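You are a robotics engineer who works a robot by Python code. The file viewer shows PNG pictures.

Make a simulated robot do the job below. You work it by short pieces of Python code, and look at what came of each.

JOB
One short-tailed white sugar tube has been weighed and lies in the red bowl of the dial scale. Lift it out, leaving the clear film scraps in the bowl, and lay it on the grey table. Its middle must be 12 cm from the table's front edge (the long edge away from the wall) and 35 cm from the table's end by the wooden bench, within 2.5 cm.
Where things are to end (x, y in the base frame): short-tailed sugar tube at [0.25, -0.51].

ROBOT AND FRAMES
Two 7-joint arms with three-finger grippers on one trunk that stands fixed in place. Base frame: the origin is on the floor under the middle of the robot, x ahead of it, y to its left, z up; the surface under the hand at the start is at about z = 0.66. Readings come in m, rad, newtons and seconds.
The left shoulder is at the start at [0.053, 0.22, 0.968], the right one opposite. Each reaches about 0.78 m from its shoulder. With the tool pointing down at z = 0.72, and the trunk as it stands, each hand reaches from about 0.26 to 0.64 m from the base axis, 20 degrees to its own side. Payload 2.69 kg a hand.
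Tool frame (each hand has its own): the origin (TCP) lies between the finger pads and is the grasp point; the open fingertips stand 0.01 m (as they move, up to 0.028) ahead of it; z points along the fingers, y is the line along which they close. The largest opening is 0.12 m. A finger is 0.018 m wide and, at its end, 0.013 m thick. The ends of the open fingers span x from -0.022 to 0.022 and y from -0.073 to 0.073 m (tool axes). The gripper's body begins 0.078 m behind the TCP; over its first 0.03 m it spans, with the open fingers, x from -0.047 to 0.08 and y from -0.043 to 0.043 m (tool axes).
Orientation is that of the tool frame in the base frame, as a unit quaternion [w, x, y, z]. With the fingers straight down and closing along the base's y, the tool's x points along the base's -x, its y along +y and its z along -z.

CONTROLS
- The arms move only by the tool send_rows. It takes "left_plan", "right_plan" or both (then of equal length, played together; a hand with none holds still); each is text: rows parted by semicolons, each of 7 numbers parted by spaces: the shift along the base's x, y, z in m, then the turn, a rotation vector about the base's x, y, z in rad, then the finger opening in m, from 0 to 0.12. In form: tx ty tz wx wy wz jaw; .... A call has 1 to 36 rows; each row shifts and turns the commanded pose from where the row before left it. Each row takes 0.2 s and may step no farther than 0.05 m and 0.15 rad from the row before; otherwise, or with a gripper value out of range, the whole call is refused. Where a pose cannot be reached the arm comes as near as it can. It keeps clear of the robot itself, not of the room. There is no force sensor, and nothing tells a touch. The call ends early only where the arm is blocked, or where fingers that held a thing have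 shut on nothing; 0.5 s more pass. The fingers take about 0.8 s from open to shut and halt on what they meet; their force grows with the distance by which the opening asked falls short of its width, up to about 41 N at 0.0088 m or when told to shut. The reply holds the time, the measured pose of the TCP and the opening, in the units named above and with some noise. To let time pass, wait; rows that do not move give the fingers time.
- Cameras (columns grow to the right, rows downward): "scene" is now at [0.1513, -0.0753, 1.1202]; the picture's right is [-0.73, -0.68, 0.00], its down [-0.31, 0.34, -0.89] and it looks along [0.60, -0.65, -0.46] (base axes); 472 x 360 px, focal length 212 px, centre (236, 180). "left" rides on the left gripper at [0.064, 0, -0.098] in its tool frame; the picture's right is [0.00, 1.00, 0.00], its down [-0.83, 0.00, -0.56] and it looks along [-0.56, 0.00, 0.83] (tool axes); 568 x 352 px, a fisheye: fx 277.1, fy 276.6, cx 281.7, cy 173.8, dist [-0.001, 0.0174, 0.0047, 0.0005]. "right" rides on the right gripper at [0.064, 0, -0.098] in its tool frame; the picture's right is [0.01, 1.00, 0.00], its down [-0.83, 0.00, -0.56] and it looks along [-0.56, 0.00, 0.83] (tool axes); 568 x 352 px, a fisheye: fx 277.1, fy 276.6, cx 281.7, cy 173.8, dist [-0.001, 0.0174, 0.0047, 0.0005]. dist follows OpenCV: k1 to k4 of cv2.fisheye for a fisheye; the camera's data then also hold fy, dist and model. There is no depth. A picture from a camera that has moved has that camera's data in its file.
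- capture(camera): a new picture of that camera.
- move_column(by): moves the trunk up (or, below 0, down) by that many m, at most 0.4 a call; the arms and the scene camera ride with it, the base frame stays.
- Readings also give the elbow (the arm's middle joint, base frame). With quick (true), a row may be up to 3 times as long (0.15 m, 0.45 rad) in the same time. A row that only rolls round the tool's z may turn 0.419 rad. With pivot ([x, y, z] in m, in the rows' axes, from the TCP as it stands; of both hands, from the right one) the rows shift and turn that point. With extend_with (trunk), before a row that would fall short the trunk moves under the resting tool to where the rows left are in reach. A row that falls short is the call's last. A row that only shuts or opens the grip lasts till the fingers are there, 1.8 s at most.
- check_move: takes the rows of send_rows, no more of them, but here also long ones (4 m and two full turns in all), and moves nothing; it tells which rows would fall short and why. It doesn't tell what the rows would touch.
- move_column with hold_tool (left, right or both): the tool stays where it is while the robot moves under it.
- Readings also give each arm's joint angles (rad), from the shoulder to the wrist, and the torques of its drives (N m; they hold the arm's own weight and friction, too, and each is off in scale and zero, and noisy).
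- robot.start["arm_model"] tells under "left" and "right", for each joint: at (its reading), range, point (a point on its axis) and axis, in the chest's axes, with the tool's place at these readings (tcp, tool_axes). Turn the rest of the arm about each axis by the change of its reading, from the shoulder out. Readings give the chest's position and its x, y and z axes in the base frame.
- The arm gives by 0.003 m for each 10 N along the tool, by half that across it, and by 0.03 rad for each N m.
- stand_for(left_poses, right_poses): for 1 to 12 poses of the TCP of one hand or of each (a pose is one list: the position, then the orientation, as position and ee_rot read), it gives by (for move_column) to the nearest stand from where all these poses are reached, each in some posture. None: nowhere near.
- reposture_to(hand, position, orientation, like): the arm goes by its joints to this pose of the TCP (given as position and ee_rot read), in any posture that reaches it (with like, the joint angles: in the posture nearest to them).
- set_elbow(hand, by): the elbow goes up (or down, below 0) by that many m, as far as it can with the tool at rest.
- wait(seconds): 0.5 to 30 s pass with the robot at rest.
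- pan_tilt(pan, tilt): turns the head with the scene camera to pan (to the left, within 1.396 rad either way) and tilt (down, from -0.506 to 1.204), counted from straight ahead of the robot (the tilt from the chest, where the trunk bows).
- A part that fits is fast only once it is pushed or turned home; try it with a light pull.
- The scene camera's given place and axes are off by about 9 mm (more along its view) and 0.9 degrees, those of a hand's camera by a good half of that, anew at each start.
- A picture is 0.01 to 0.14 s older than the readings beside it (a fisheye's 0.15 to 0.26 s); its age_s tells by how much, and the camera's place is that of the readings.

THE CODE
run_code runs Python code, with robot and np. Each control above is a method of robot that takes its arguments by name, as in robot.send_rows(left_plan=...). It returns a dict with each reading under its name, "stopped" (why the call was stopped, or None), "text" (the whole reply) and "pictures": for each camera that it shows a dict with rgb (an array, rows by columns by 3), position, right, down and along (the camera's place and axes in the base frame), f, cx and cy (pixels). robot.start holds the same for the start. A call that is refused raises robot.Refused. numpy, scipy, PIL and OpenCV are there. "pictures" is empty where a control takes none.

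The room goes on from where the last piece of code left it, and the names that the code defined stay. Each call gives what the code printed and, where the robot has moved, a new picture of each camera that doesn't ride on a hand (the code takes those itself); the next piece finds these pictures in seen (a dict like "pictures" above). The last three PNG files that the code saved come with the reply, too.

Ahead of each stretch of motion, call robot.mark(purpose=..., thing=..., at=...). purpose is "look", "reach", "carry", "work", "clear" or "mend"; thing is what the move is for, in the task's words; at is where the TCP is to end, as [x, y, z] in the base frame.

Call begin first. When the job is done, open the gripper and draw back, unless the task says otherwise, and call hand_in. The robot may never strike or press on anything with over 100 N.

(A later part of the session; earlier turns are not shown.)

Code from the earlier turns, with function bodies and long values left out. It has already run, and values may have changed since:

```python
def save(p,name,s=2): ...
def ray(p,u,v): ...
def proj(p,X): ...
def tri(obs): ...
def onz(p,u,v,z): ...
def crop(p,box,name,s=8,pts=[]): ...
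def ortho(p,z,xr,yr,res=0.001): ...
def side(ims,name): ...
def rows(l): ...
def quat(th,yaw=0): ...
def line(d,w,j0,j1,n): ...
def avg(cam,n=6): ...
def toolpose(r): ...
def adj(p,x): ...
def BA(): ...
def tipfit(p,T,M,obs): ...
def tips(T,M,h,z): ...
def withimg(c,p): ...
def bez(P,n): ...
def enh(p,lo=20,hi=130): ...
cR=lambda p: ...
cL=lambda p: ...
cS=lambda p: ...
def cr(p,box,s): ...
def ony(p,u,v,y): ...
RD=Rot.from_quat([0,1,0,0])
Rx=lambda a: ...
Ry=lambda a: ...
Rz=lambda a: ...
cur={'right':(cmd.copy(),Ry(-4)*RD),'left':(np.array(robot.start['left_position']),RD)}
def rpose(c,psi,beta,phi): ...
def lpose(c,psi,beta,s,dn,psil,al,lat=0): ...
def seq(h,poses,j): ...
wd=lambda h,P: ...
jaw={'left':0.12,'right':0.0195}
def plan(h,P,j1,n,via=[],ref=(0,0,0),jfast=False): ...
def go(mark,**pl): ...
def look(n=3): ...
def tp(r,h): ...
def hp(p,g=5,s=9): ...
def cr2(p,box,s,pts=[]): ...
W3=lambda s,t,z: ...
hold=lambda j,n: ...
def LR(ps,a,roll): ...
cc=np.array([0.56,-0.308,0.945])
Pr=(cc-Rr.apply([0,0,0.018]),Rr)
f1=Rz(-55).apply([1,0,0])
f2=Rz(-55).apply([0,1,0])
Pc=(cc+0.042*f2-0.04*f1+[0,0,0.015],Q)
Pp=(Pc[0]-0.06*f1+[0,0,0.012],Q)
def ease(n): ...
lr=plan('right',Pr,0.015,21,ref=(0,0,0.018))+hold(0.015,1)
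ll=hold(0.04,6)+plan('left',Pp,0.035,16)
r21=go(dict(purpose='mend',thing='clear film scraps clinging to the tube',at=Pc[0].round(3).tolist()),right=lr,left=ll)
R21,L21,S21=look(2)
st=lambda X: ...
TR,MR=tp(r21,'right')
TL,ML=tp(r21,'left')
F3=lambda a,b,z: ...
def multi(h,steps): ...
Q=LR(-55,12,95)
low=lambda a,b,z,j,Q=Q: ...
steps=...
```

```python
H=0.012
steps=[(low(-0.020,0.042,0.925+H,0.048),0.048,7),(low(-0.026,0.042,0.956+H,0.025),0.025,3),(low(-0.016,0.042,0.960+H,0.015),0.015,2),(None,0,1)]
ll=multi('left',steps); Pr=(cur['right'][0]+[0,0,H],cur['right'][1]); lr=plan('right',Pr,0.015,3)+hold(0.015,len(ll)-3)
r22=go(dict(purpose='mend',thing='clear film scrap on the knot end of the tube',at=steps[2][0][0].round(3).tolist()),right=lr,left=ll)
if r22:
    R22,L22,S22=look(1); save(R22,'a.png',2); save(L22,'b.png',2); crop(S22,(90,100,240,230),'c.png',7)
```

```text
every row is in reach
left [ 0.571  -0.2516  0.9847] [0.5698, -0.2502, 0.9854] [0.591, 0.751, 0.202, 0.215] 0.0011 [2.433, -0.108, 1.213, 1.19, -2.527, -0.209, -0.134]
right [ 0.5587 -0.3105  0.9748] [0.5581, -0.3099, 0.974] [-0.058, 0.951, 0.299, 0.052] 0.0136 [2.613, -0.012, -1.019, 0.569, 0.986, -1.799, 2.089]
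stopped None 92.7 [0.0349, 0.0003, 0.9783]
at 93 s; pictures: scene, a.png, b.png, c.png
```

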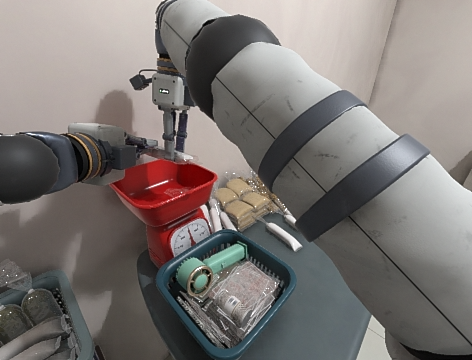

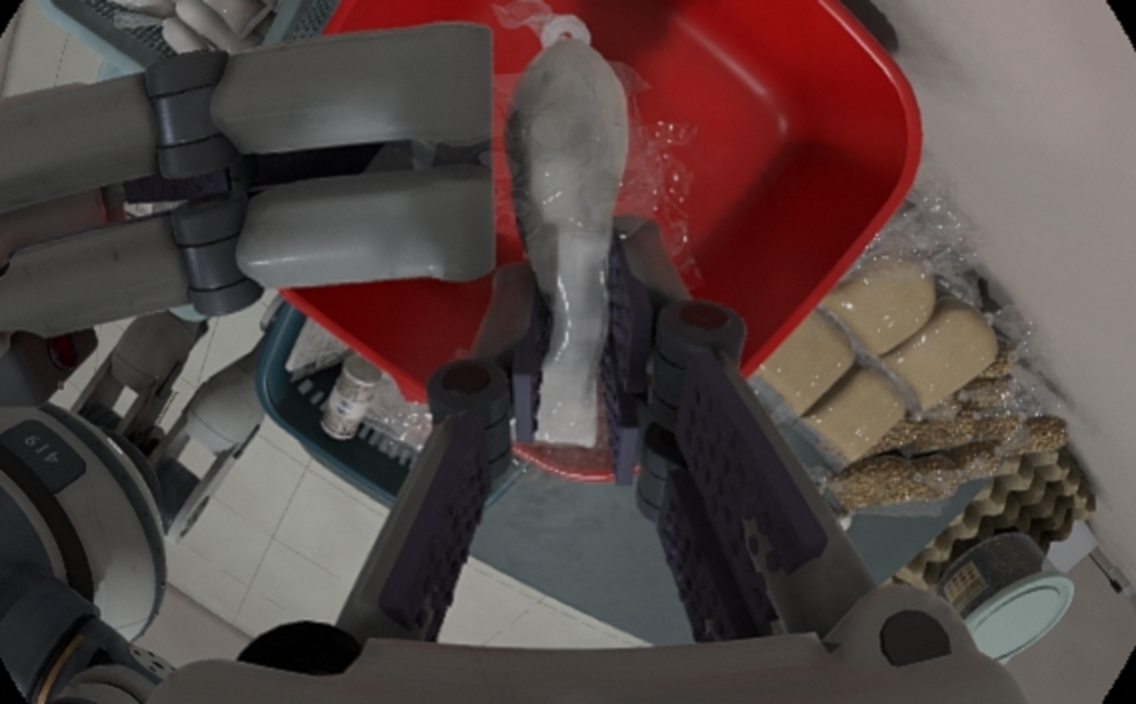

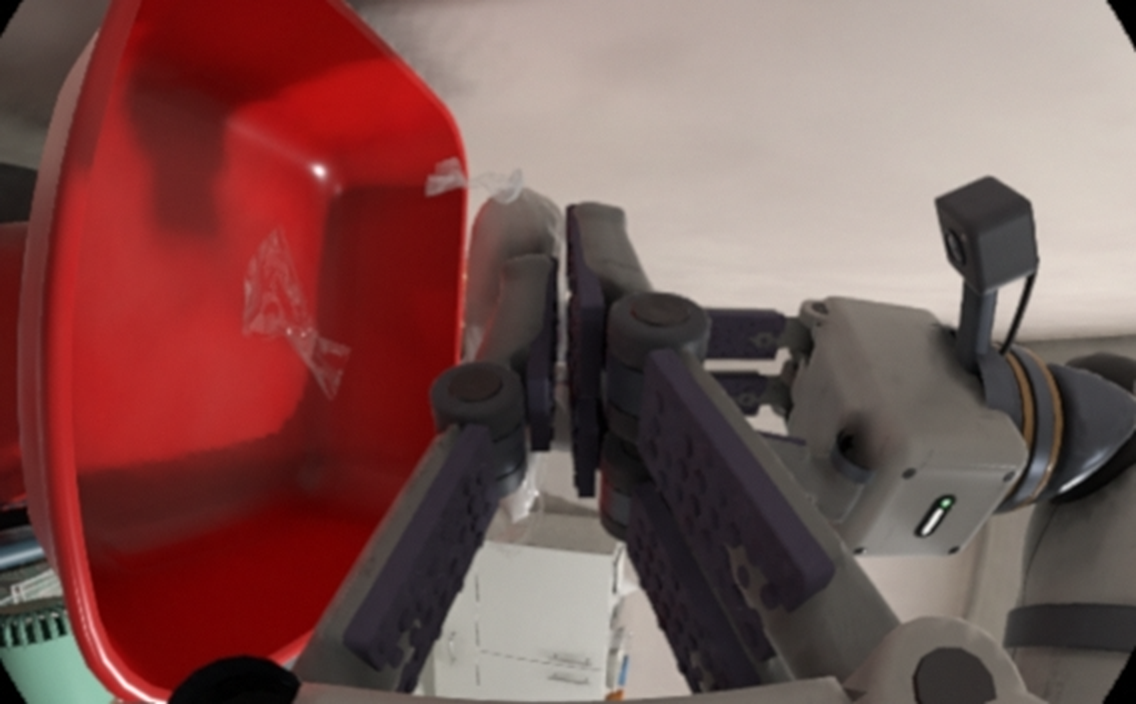

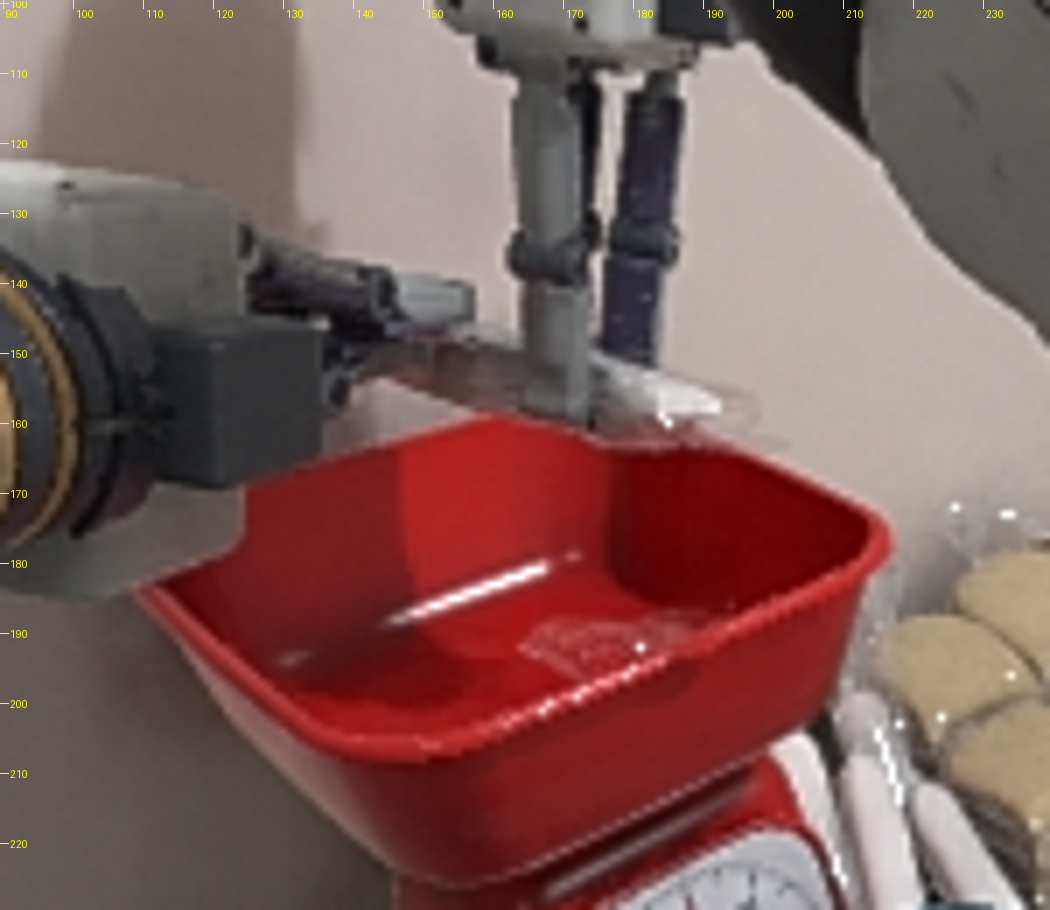

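```python
Pl=(cur['left'][0]+0.011*f1+0.002*f2+[0,0,0.022],cur['left'][1]); Pr=(cur['right'][0]-[0,0,0.014],cur['right'][1])
r23=go(dict(purpose='mend',thing='clear film scrap on the knot end of the tube',at=Pl[0].round(3).tolist()),right=plan('right',Pr,0.015,8),left=plan('left',Pl,0,8,via=[cur['left'][0]+[0,0,0.012]]))
if r23:
    R23,L23,S23=look(1); crop(R23,(150,0,400,250),'a.png',4); crop(L23,(170,50,370,290),'b.png',4); crop(S23,(110,110,220,200),'c.png',9)
```

```text
every row is in reach
left [ 0.5789 -0.2595  1.0067] [0.58, -0.2582, 1.008] [0.59, 0.751, 0.202, 0.215] 0.0011 [2.532, -0.188, 1.087, 1.072, -2.375, -0.098, -0.115]
right [ 0.5587 -0.3105  0.9608] [0.5597, -0.3077, 0.9604] [-0.058, 0.951, 0.299, 0.053] 0.0136 [2.615, -0.049, -1.012, 0.663, 0.984, -1.749, 2.046]
stopped None 96.8 [0.0349, 0.0003, 0.9783]
at 97 s; pictures: scene, a.png, b.png, c.png
```

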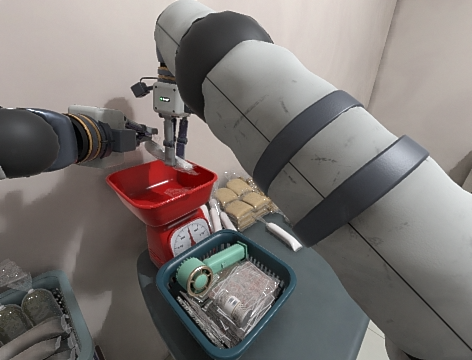

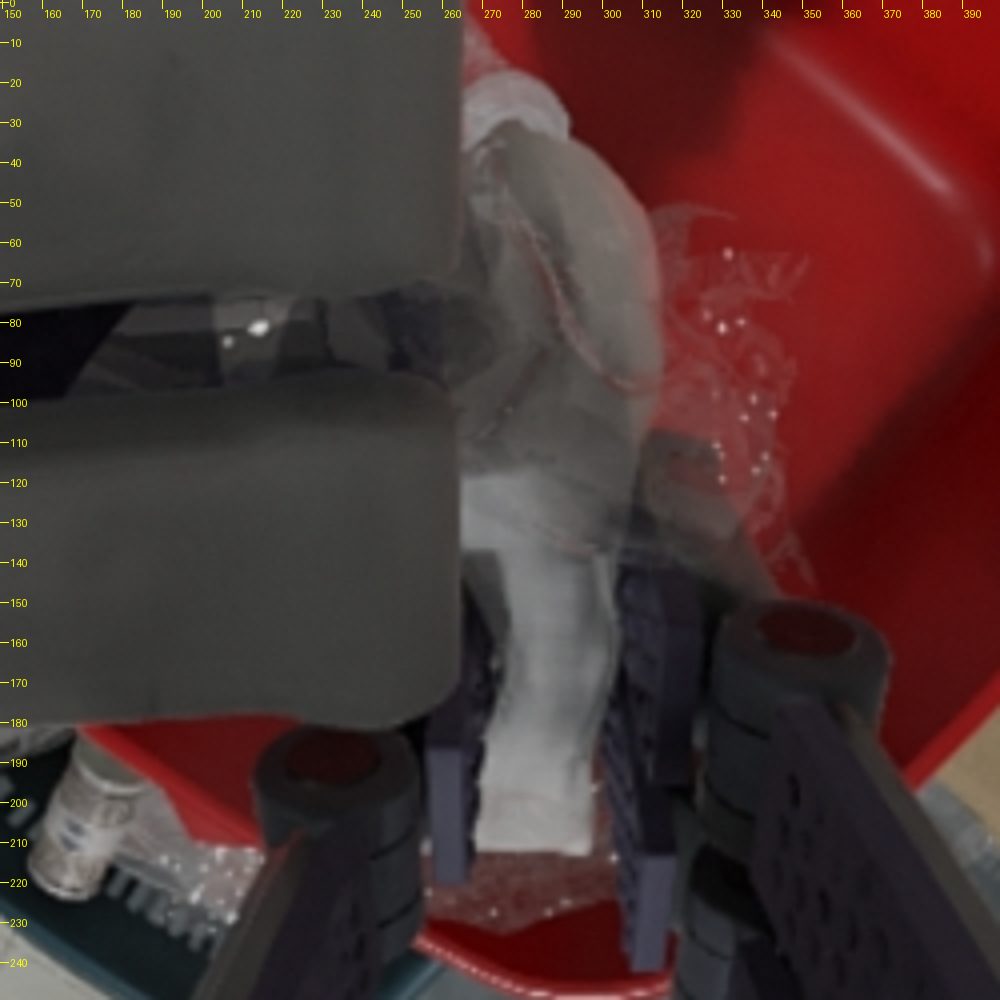

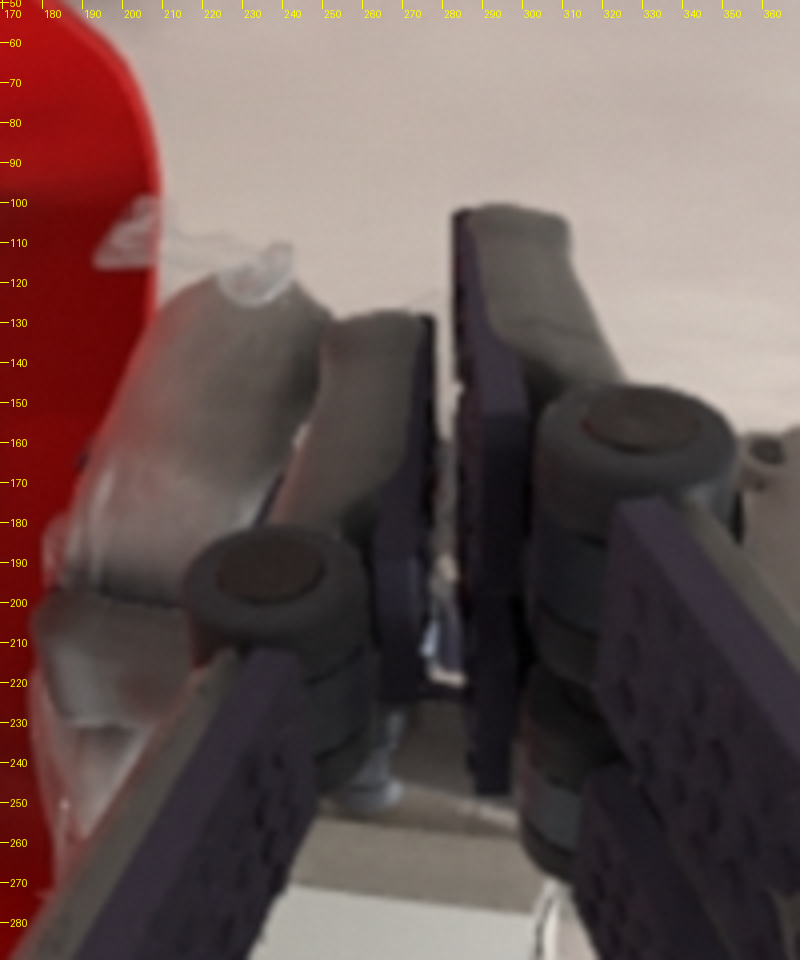

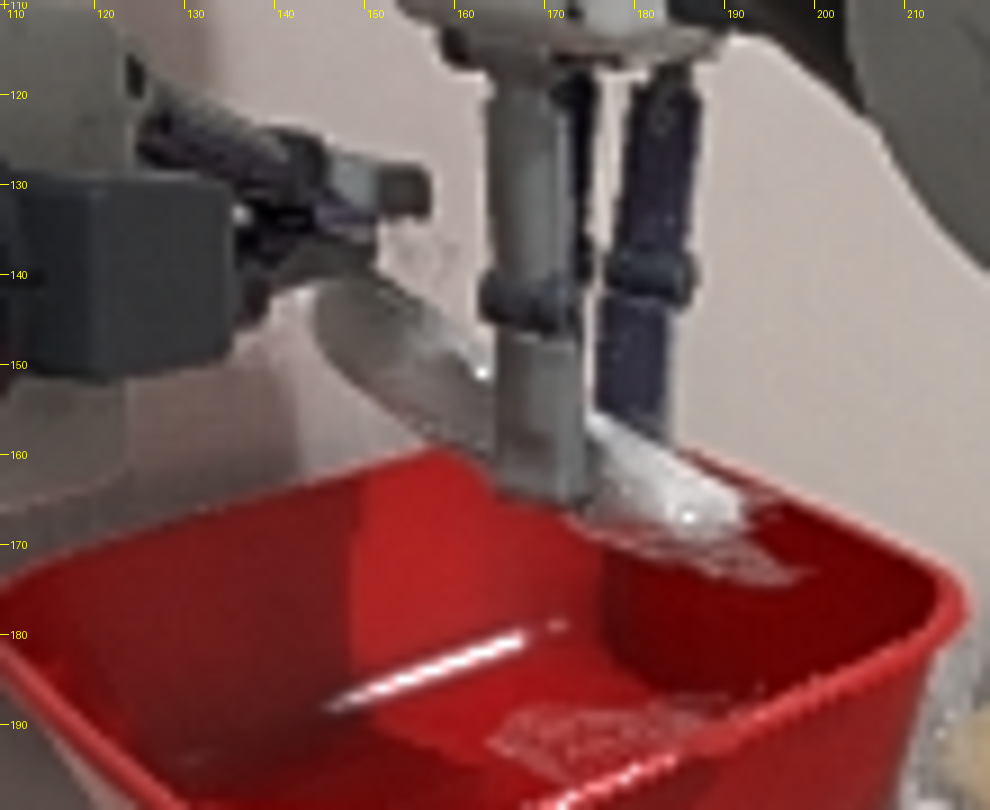

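```python
Pl=(cur['left'][0]+0.034*f2+[0,0,-0.002],cur['left'][1])
r24=go(dict(purpose='mend',thing='clear film scrap on the knot end of the tube',at=Pl[0].round(3).tolist()),left=plan('left',Pl,0,9))
if r24:
    R24,L24,S24=look(1); crop(R24,(150,0,400,250),'a.png',4); crop(L24,(130,50,370,300),'b.png',4); crop(S24,(110,110,220,200),'c.png',9)
```

```text
every row is in reach
left [ 0.6068 -0.24    1.0047] [0.6072, -0.2387, 1.0066] [0.592, 0.751, 0.201, 0.215] 0.0011 [2.538, -0.202, 0.969, 0.967, -2.323, 0.037, -0.098]
right [ 0.5587 -0.3105  0.9608] [0.5585, -0.3096, 0.961] [-0.057, 0.951, 0.299, 0.052] 0.0139 [2.613, -0.047, -1.012, 0.661, 0.984, -1.751, 2.047]
stopped None 101.2 [0.0349, 0.0002, 0.9783]
at 101 s; pictures: scene, a.png, b.png, c.png
```

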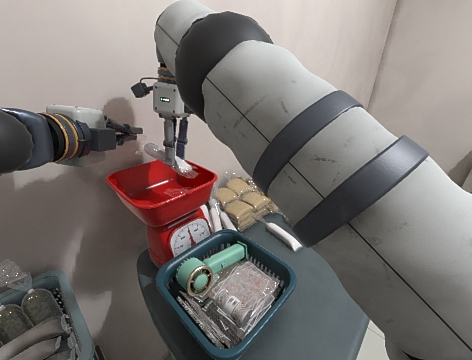

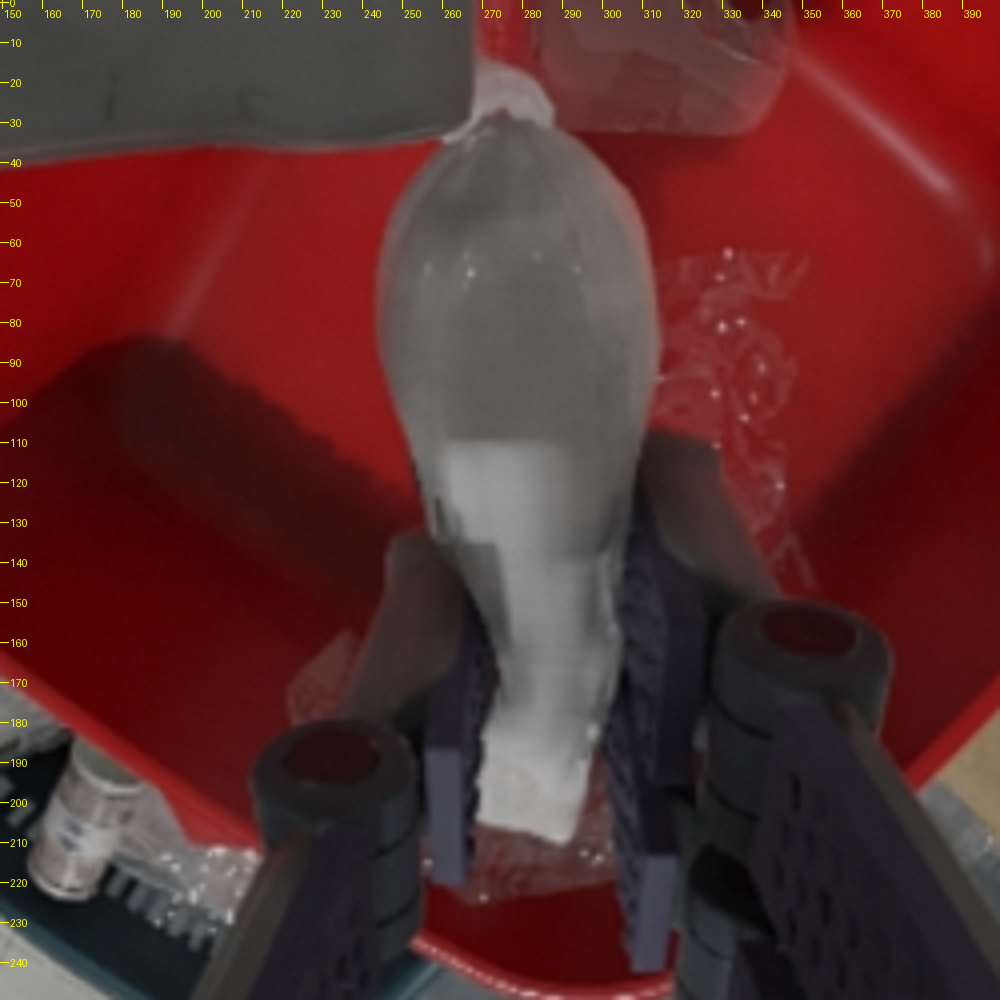

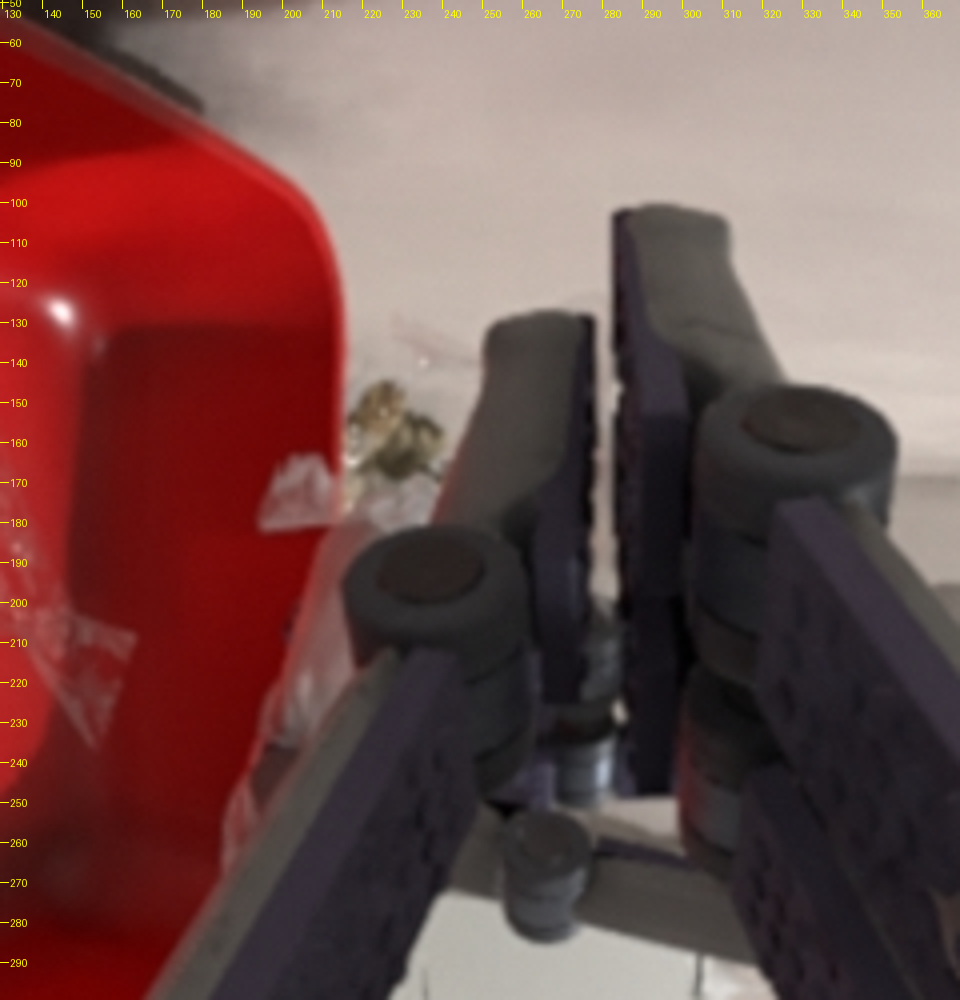

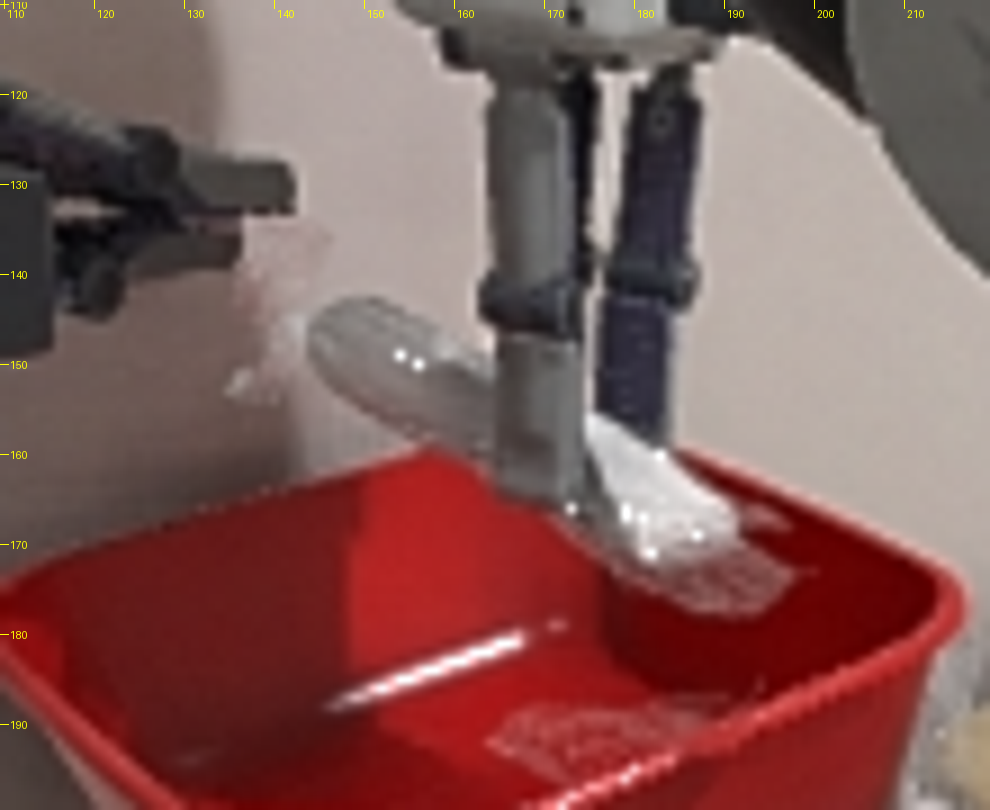

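```python
Pl=(np.array([0.603,-0.252,0.947]),LR(-55,22,97))
Rr=Rx(2)*Ry(-11)*Rz(-145)*RD; Pr=(np.array([0.559,-0.305,1.008]),Rr)
p=cur['left'][0]
ll=plan('left',Pl,0,8,via=[p+0.025*f2+[0,0,-0.005],p+0.02*f2+[0,0,-0.05]])+[[0,0,0,0,0,0,0.025]]
lr=hold(0.015,2)+plan('right',Pr,0.015,5)+hold(0.015,2)
r25=go(dict(purpose='mend',thing='clear film scrap, back into the red bowl',at=Pl[0].round(3).tolist()),left=ll,right=lr)
if r25:
    R25,L25,S25=look(1); save(R25,'a.png',2); save(L25,'b.png',2); crop(S25,(90,100,240,230),'c.png',7)
```

```text
every row is in reach
left [ 0.603 -0.252  0.947] [0.6029, -0.251, 0.9458] [0.522, 0.804, 0.202, 0.202] 0.025 [2.58, -0.379, 0.67, 0.867, -2.503, 0.178, 0.339]
right [ 0.559 -0.305  1.008] [0.5583, -0.306, 1.0078] [0.011, 0.949, 0.299, 0.095] 0.0139 [2.716, -0.166, -1.105, 0.787, 1.007, -1.681, 2.002]
stopped None 106.1 [0.0356, 0.0005, 0.9776]
at 106 s; pictures: scene, a.png, b.png, c.png
```

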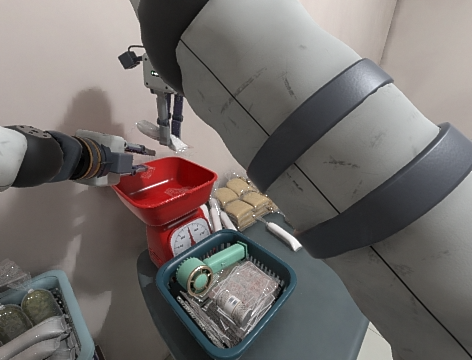

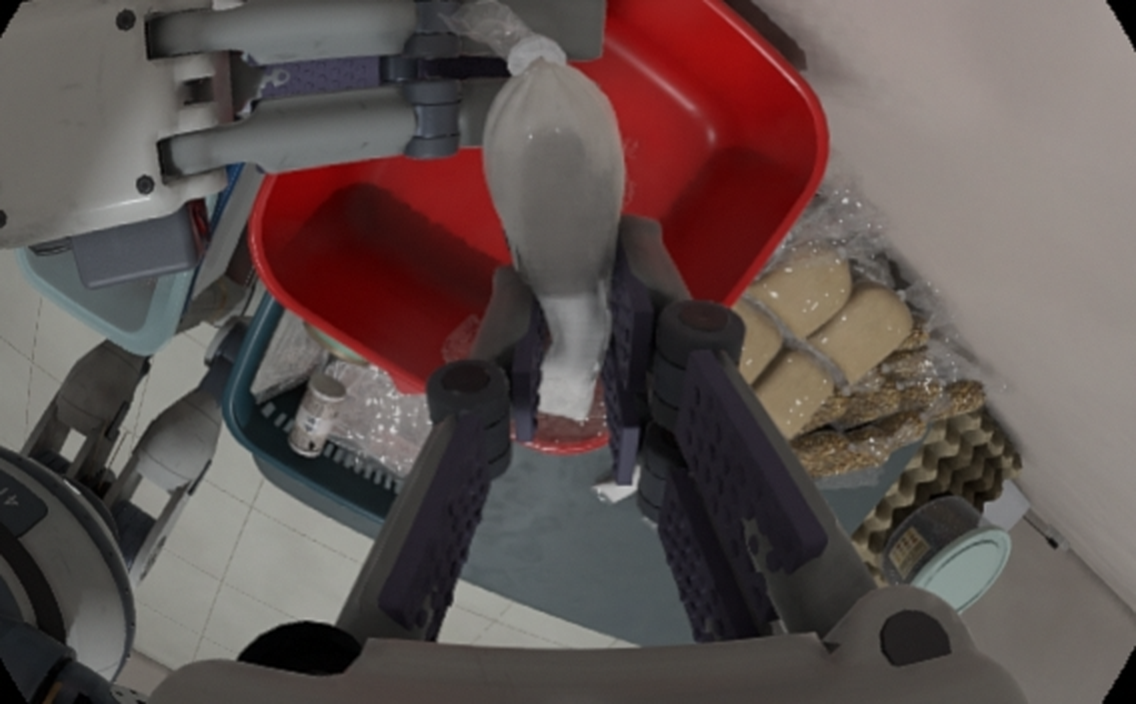

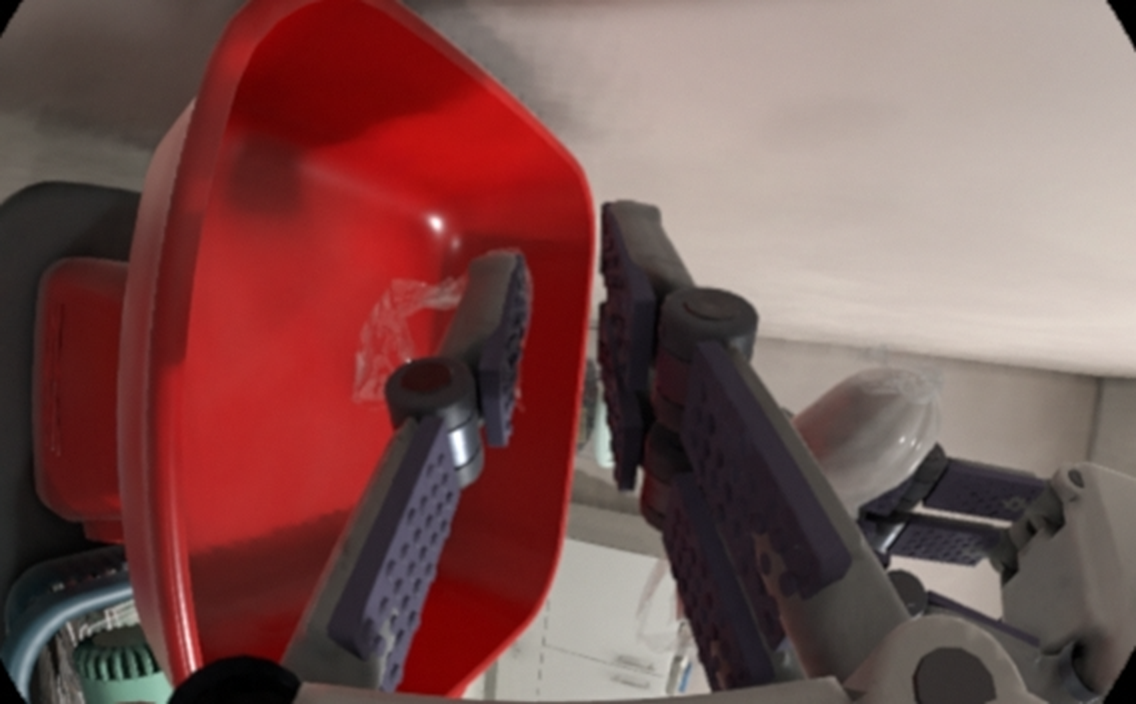

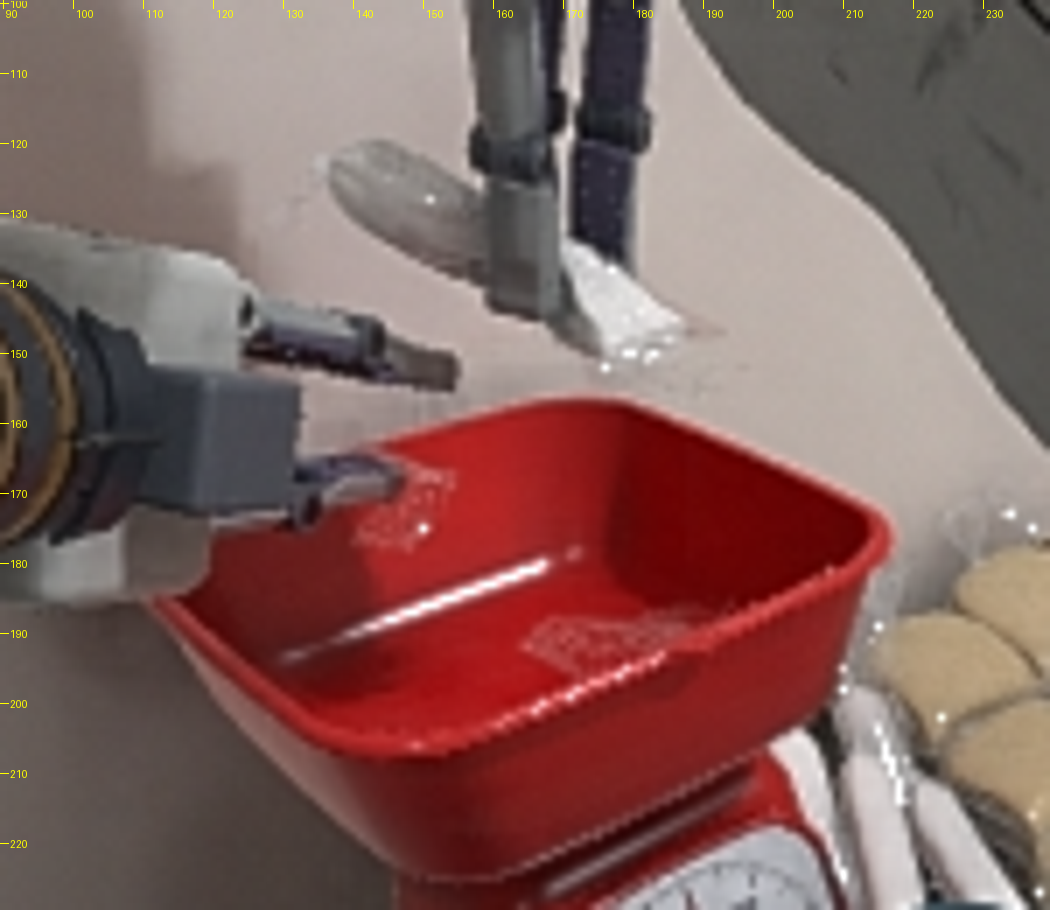

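```python
R25,L25,S25=look(4)
side([cr2(S25,(120,110,205,200),9),cr2(hp(S25,8),(120,110,205,200),9)],'a.png'); crop(L25,(170,90,400,352),'b.png',4)
```

```text
at 109 s; pictures: a.png, b.png
```

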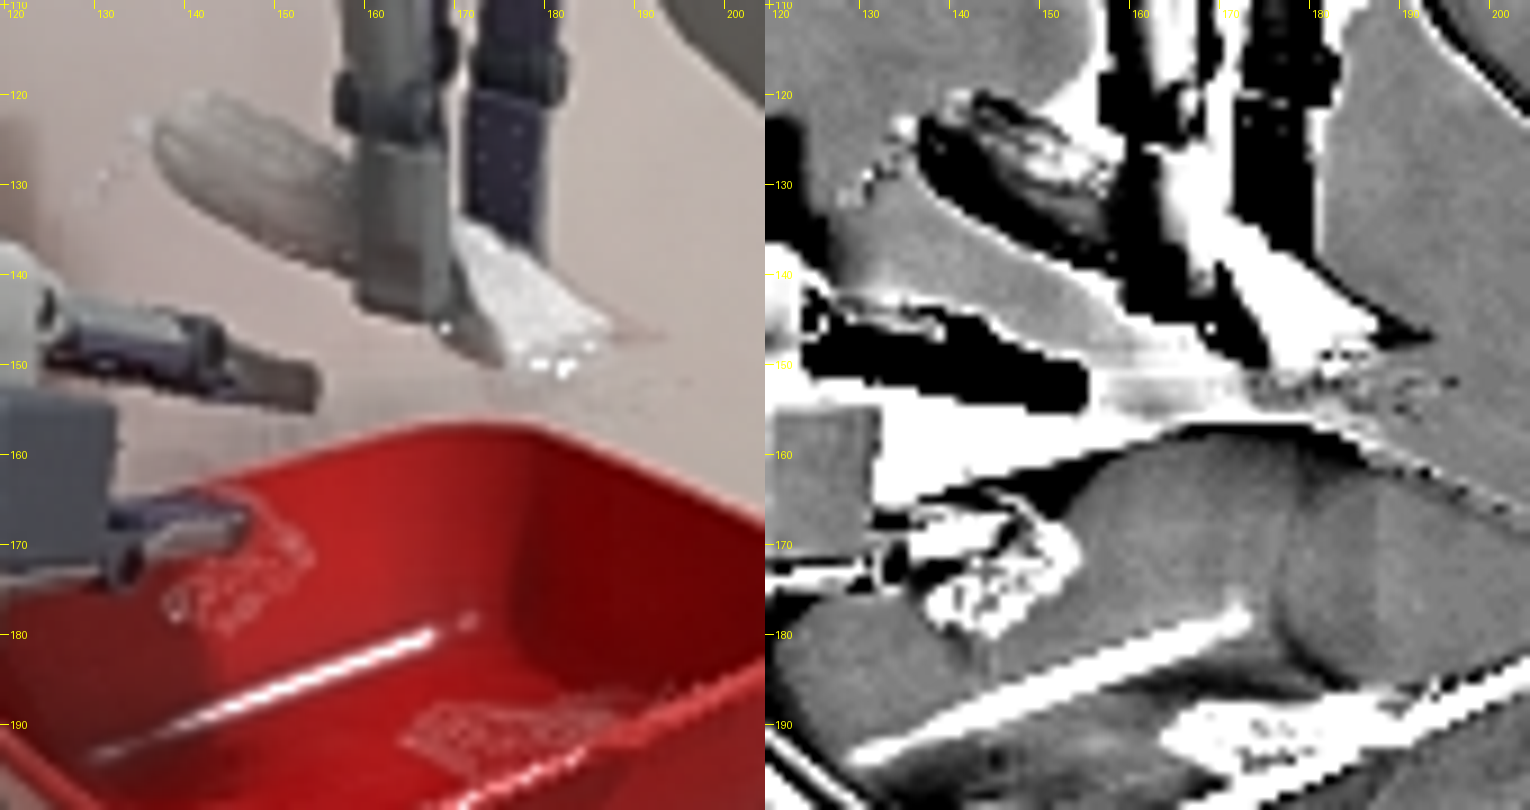

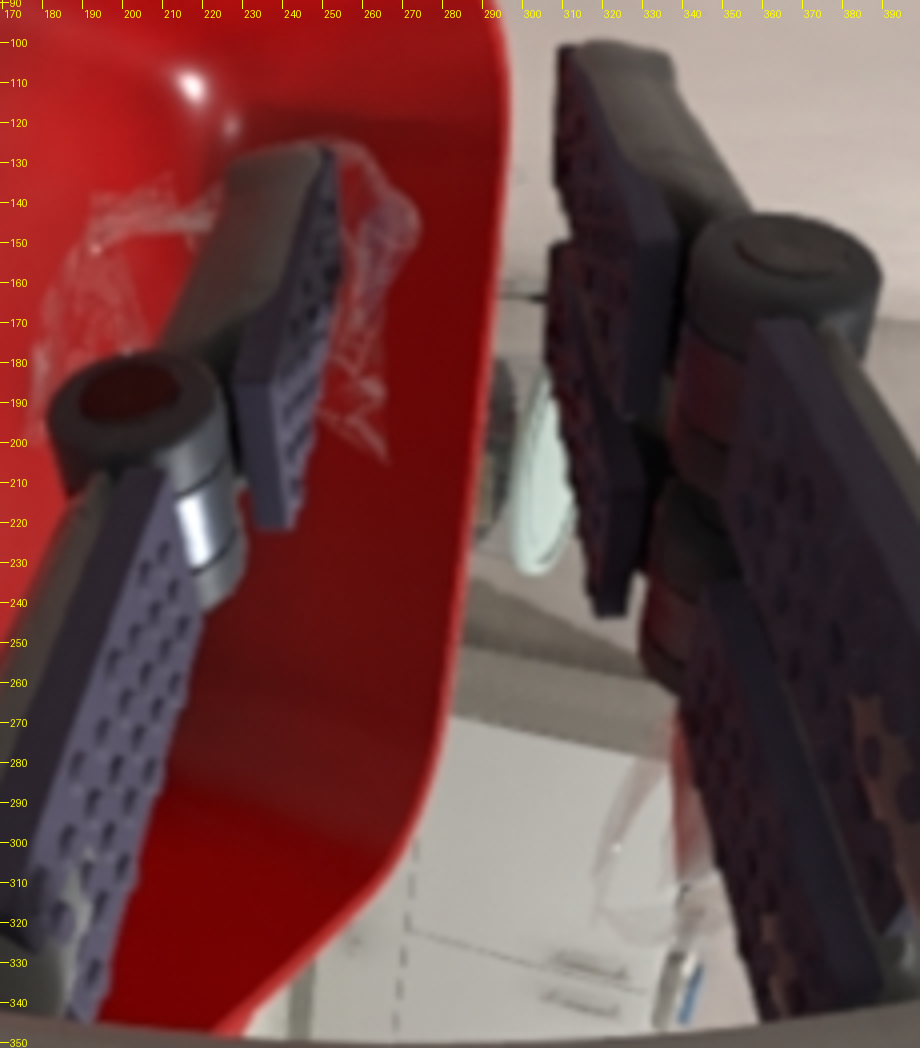

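```python
Pl=(cur['left'][0],LR(-55,22,165))
r26=go(dict(purpose='mend',thing='clear film scrap, back into the red bowl',at=Pl[0].round(3).tolist()),left=plan('left',Pl,0.025,5))
if r26:
    R26,L26,S26=look(1); save(R26,'a.png',2); save(L26,'b.png',2); crop(S26,(90,100,240,230),'c.png',7)
```

```text
every row is in reach
left [ 0.603 -0.252  0.947] [0.6032, -0.2507, 0.9458] [0.321, 0.777, -0.286, 0.46] 0.025 [2.567, -0.368, 0.695, 0.866, -2.564, 0.175, -0.822]
right [ 0.559 -0.305  1.008] [0.5585, -0.3058, 1.0076] [0.011, 0.949, 0.299, 0.094] 0.0139 [2.714, -0.166, -1.103, 0.787, 1.007, -1.679, 2.002]
stopped None 112.1 [0.0357, 0.0007, 0.9778]
at 112 s; pictures: scene, a.png, b.png, c.png
```

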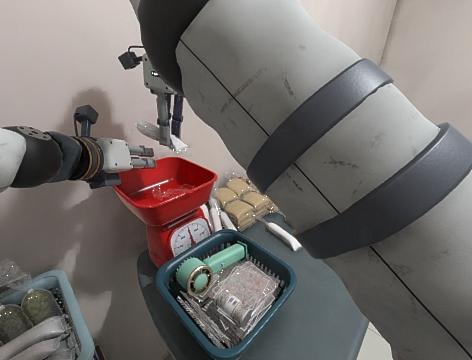

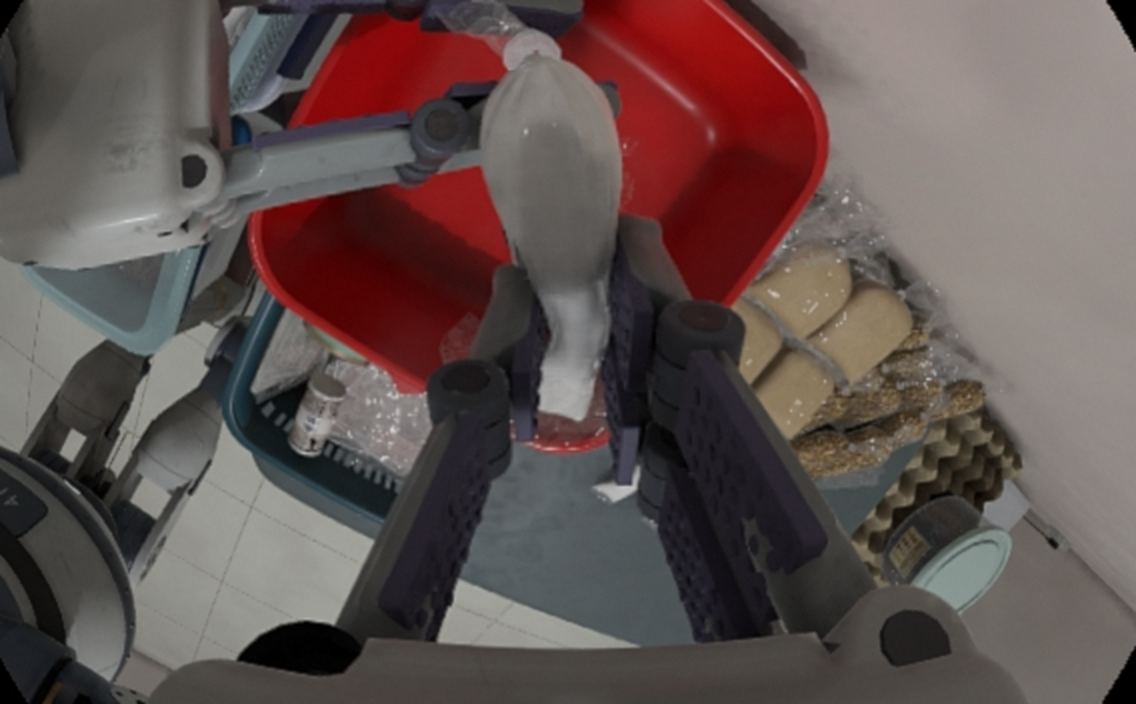

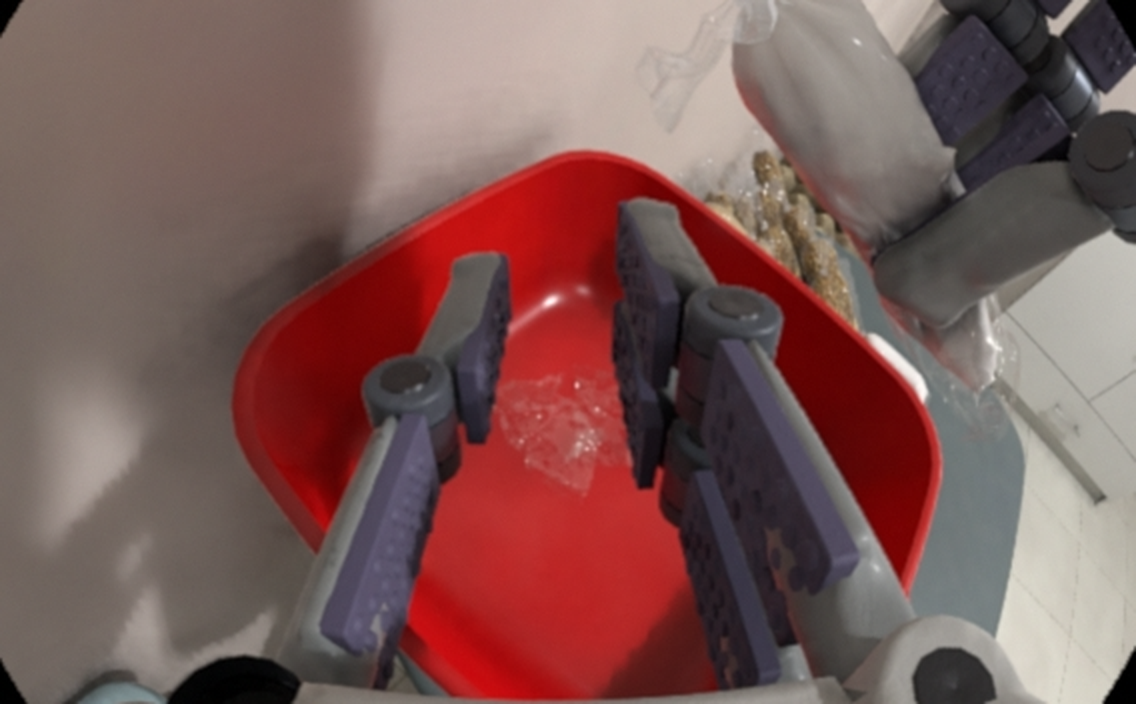

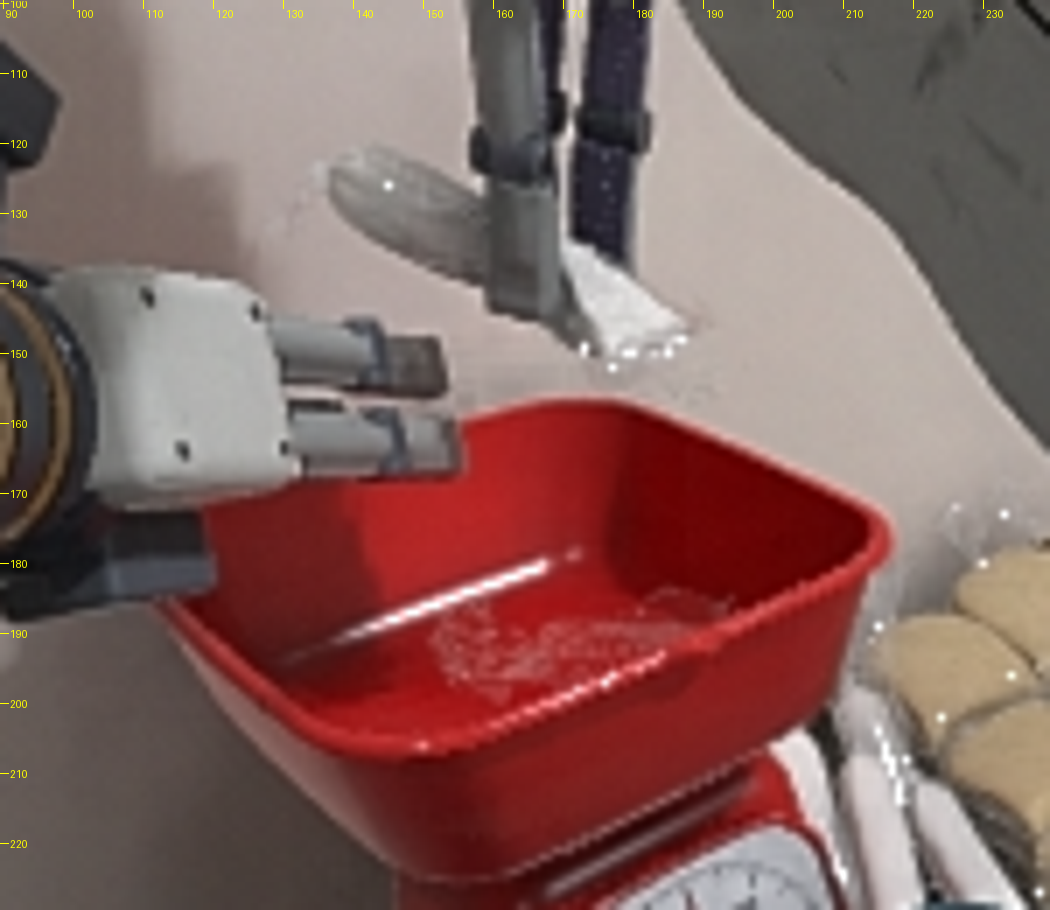

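```python
TR,MR=tp(r26,'right'); G=TR+MR@[0,0,0.018]
rel=lambda X: np.array([(X-G)@f1,(X-G)@f2,X[2]-G[2]]).round(4)
def onf(p,u,v,a):
    o,d=ray(p,u,v); return o+d*((a-(o-G)@f1)/(d@f1))
print(G)
for nm,o in dict(s1=[(R26,270,205),(S26,176,150),(L26,491,194)],s2=[(R26,292,209),(S26,187,147)]).items():
    X,e=tri(o); print(nm,rel(X),e)
for uv in [(175,154),(186,157),(196,152),(193,147)]: print(uv,[rel(onf(S25,*uv,a)) for a in (-0.03,0,0.03)])
R26,L26,S26=look(3)
side([cr2(L26,(420,110,530,240),7),cr2(hp(L26,6),(420,110,530,240),7)],'a.png')
```

```text
[ 0.56183329 -0.30516333  0.98992279]
s1 [-0.0192 -0.0308 -0.0143] [array([-19.8, -10.1]), array([ 4.4, -1. ]), array([ -4.6, -16.7])]
s2 [ 0.0043 -0.0389 -0.0153] [array([-2.5, -4.4]), array([ 1.2, -0.8])]
(175, 154) [array([-0.03  , -0.0224, -0.0223]), array([ 0.    , -0.0085, -0.0338]), array([ 0.03  ,  0.0054, -0.0453])]
(186, 157) [array([-0.03  , -0.0452, -0.0274]), array([-0.    , -0.0331, -0.0393]), array([ 0.03  , -0.0209, -0.0512])]
(196, 152) [array([-0.03  , -0.0672, -0.0154]), array([ 0.    , -0.0567, -0.0264]), array([ 0.03  , -0.0463, -0.0374])]
(193, 147) [array([-0.03  , -0.0619, -0.0054]), array([-0.    , -0.051 , -0.0155]), array([ 0.03  , -0.0401, -0.0257])]
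at 115 s; pictures: a.png
```

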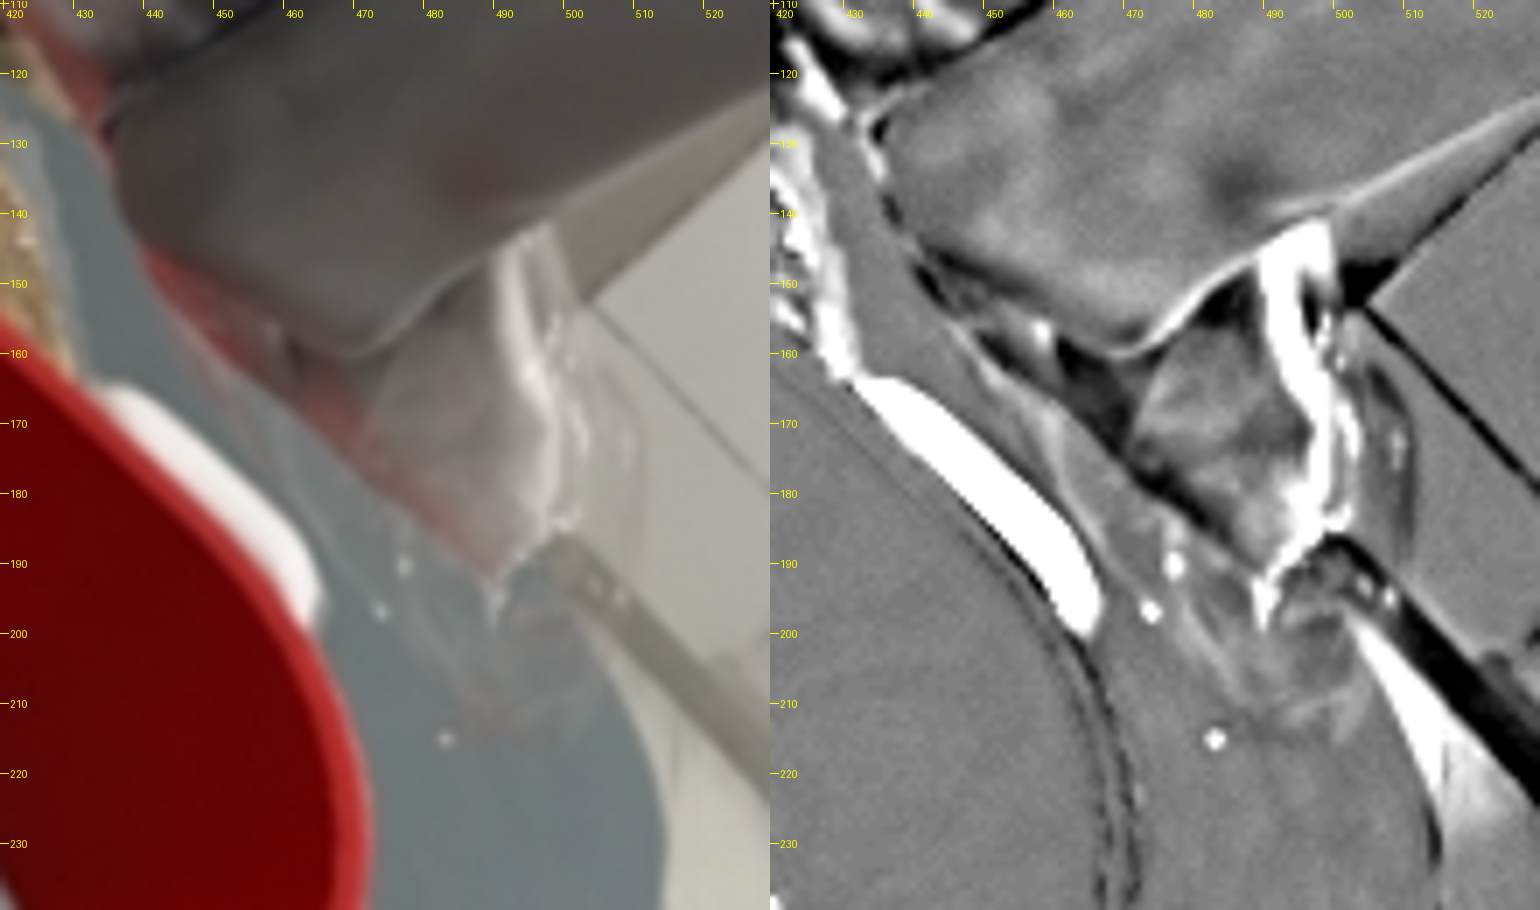

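```python
dR=np.array([0.012,0.02,0.0]); Pr=(cur['right'][0]+dR,cur['right'][1]); G=G+dR
GG=lambda a,b,z: G+a*f1+b*f2+[0,0,z]
Q=LR(-55,10,118)
Pl=(GG(-0.068,-0.050,-0.015)-Q.apply([0,0,0.026]),Q); print(Pl[0],wd('right',Pr))
p=cur['left'][0]
ll=plan('left',Pl,0.04,10,via=[p-0.065*f1+[0,0,0.02]]); lr=hold(0.015,4)+plan('right',Pr,0.015,6)
r27=go(dict(purpose='mend',thing='clear film scraps on the seam end of the tube',at=GG(-0.02,-0.05,-0.02).round(3).tolist()),left=ll,right=lr)
if r27:
    R27,L27,S27=look(1); save(R27,'a.png',2); side([cr2(L27,(220,70,340,200),7),cr2(hp(L27,6),(220,70,340,200),7)],'b.png'); side([cr2(S27,(125,100,205,185),10),cr2(hp(S27,8),(125,100,205,185),10)],'c.png')
```

```text
[ 0.47918606 -0.23716542  0.97943764] 0.5454786965496967
every row is in reach
left [ 0.4792 -0.2372  0.9794] [0.4795, -0.2347, 0.9795] [0.549, 0.764, 0.047, 0.336] 0.0406 [2.234, 0.068, 1.546, 1.696, -2.717, -0.674, -0.653]
right [ 0.571 -0.285  1.008] [0.5705, -0.2835, 1.0077] [0.011, 0.949, 0.299, 0.094] 0.0139 [2.693, -0.164, -1.089, 0.695, 1.016, -1.698, 2.084]
stopped None 119.2 [0.0353, -0.0005, 0.9763]
at 119 s; pictures: scene, a.png, b.png, c.png
```

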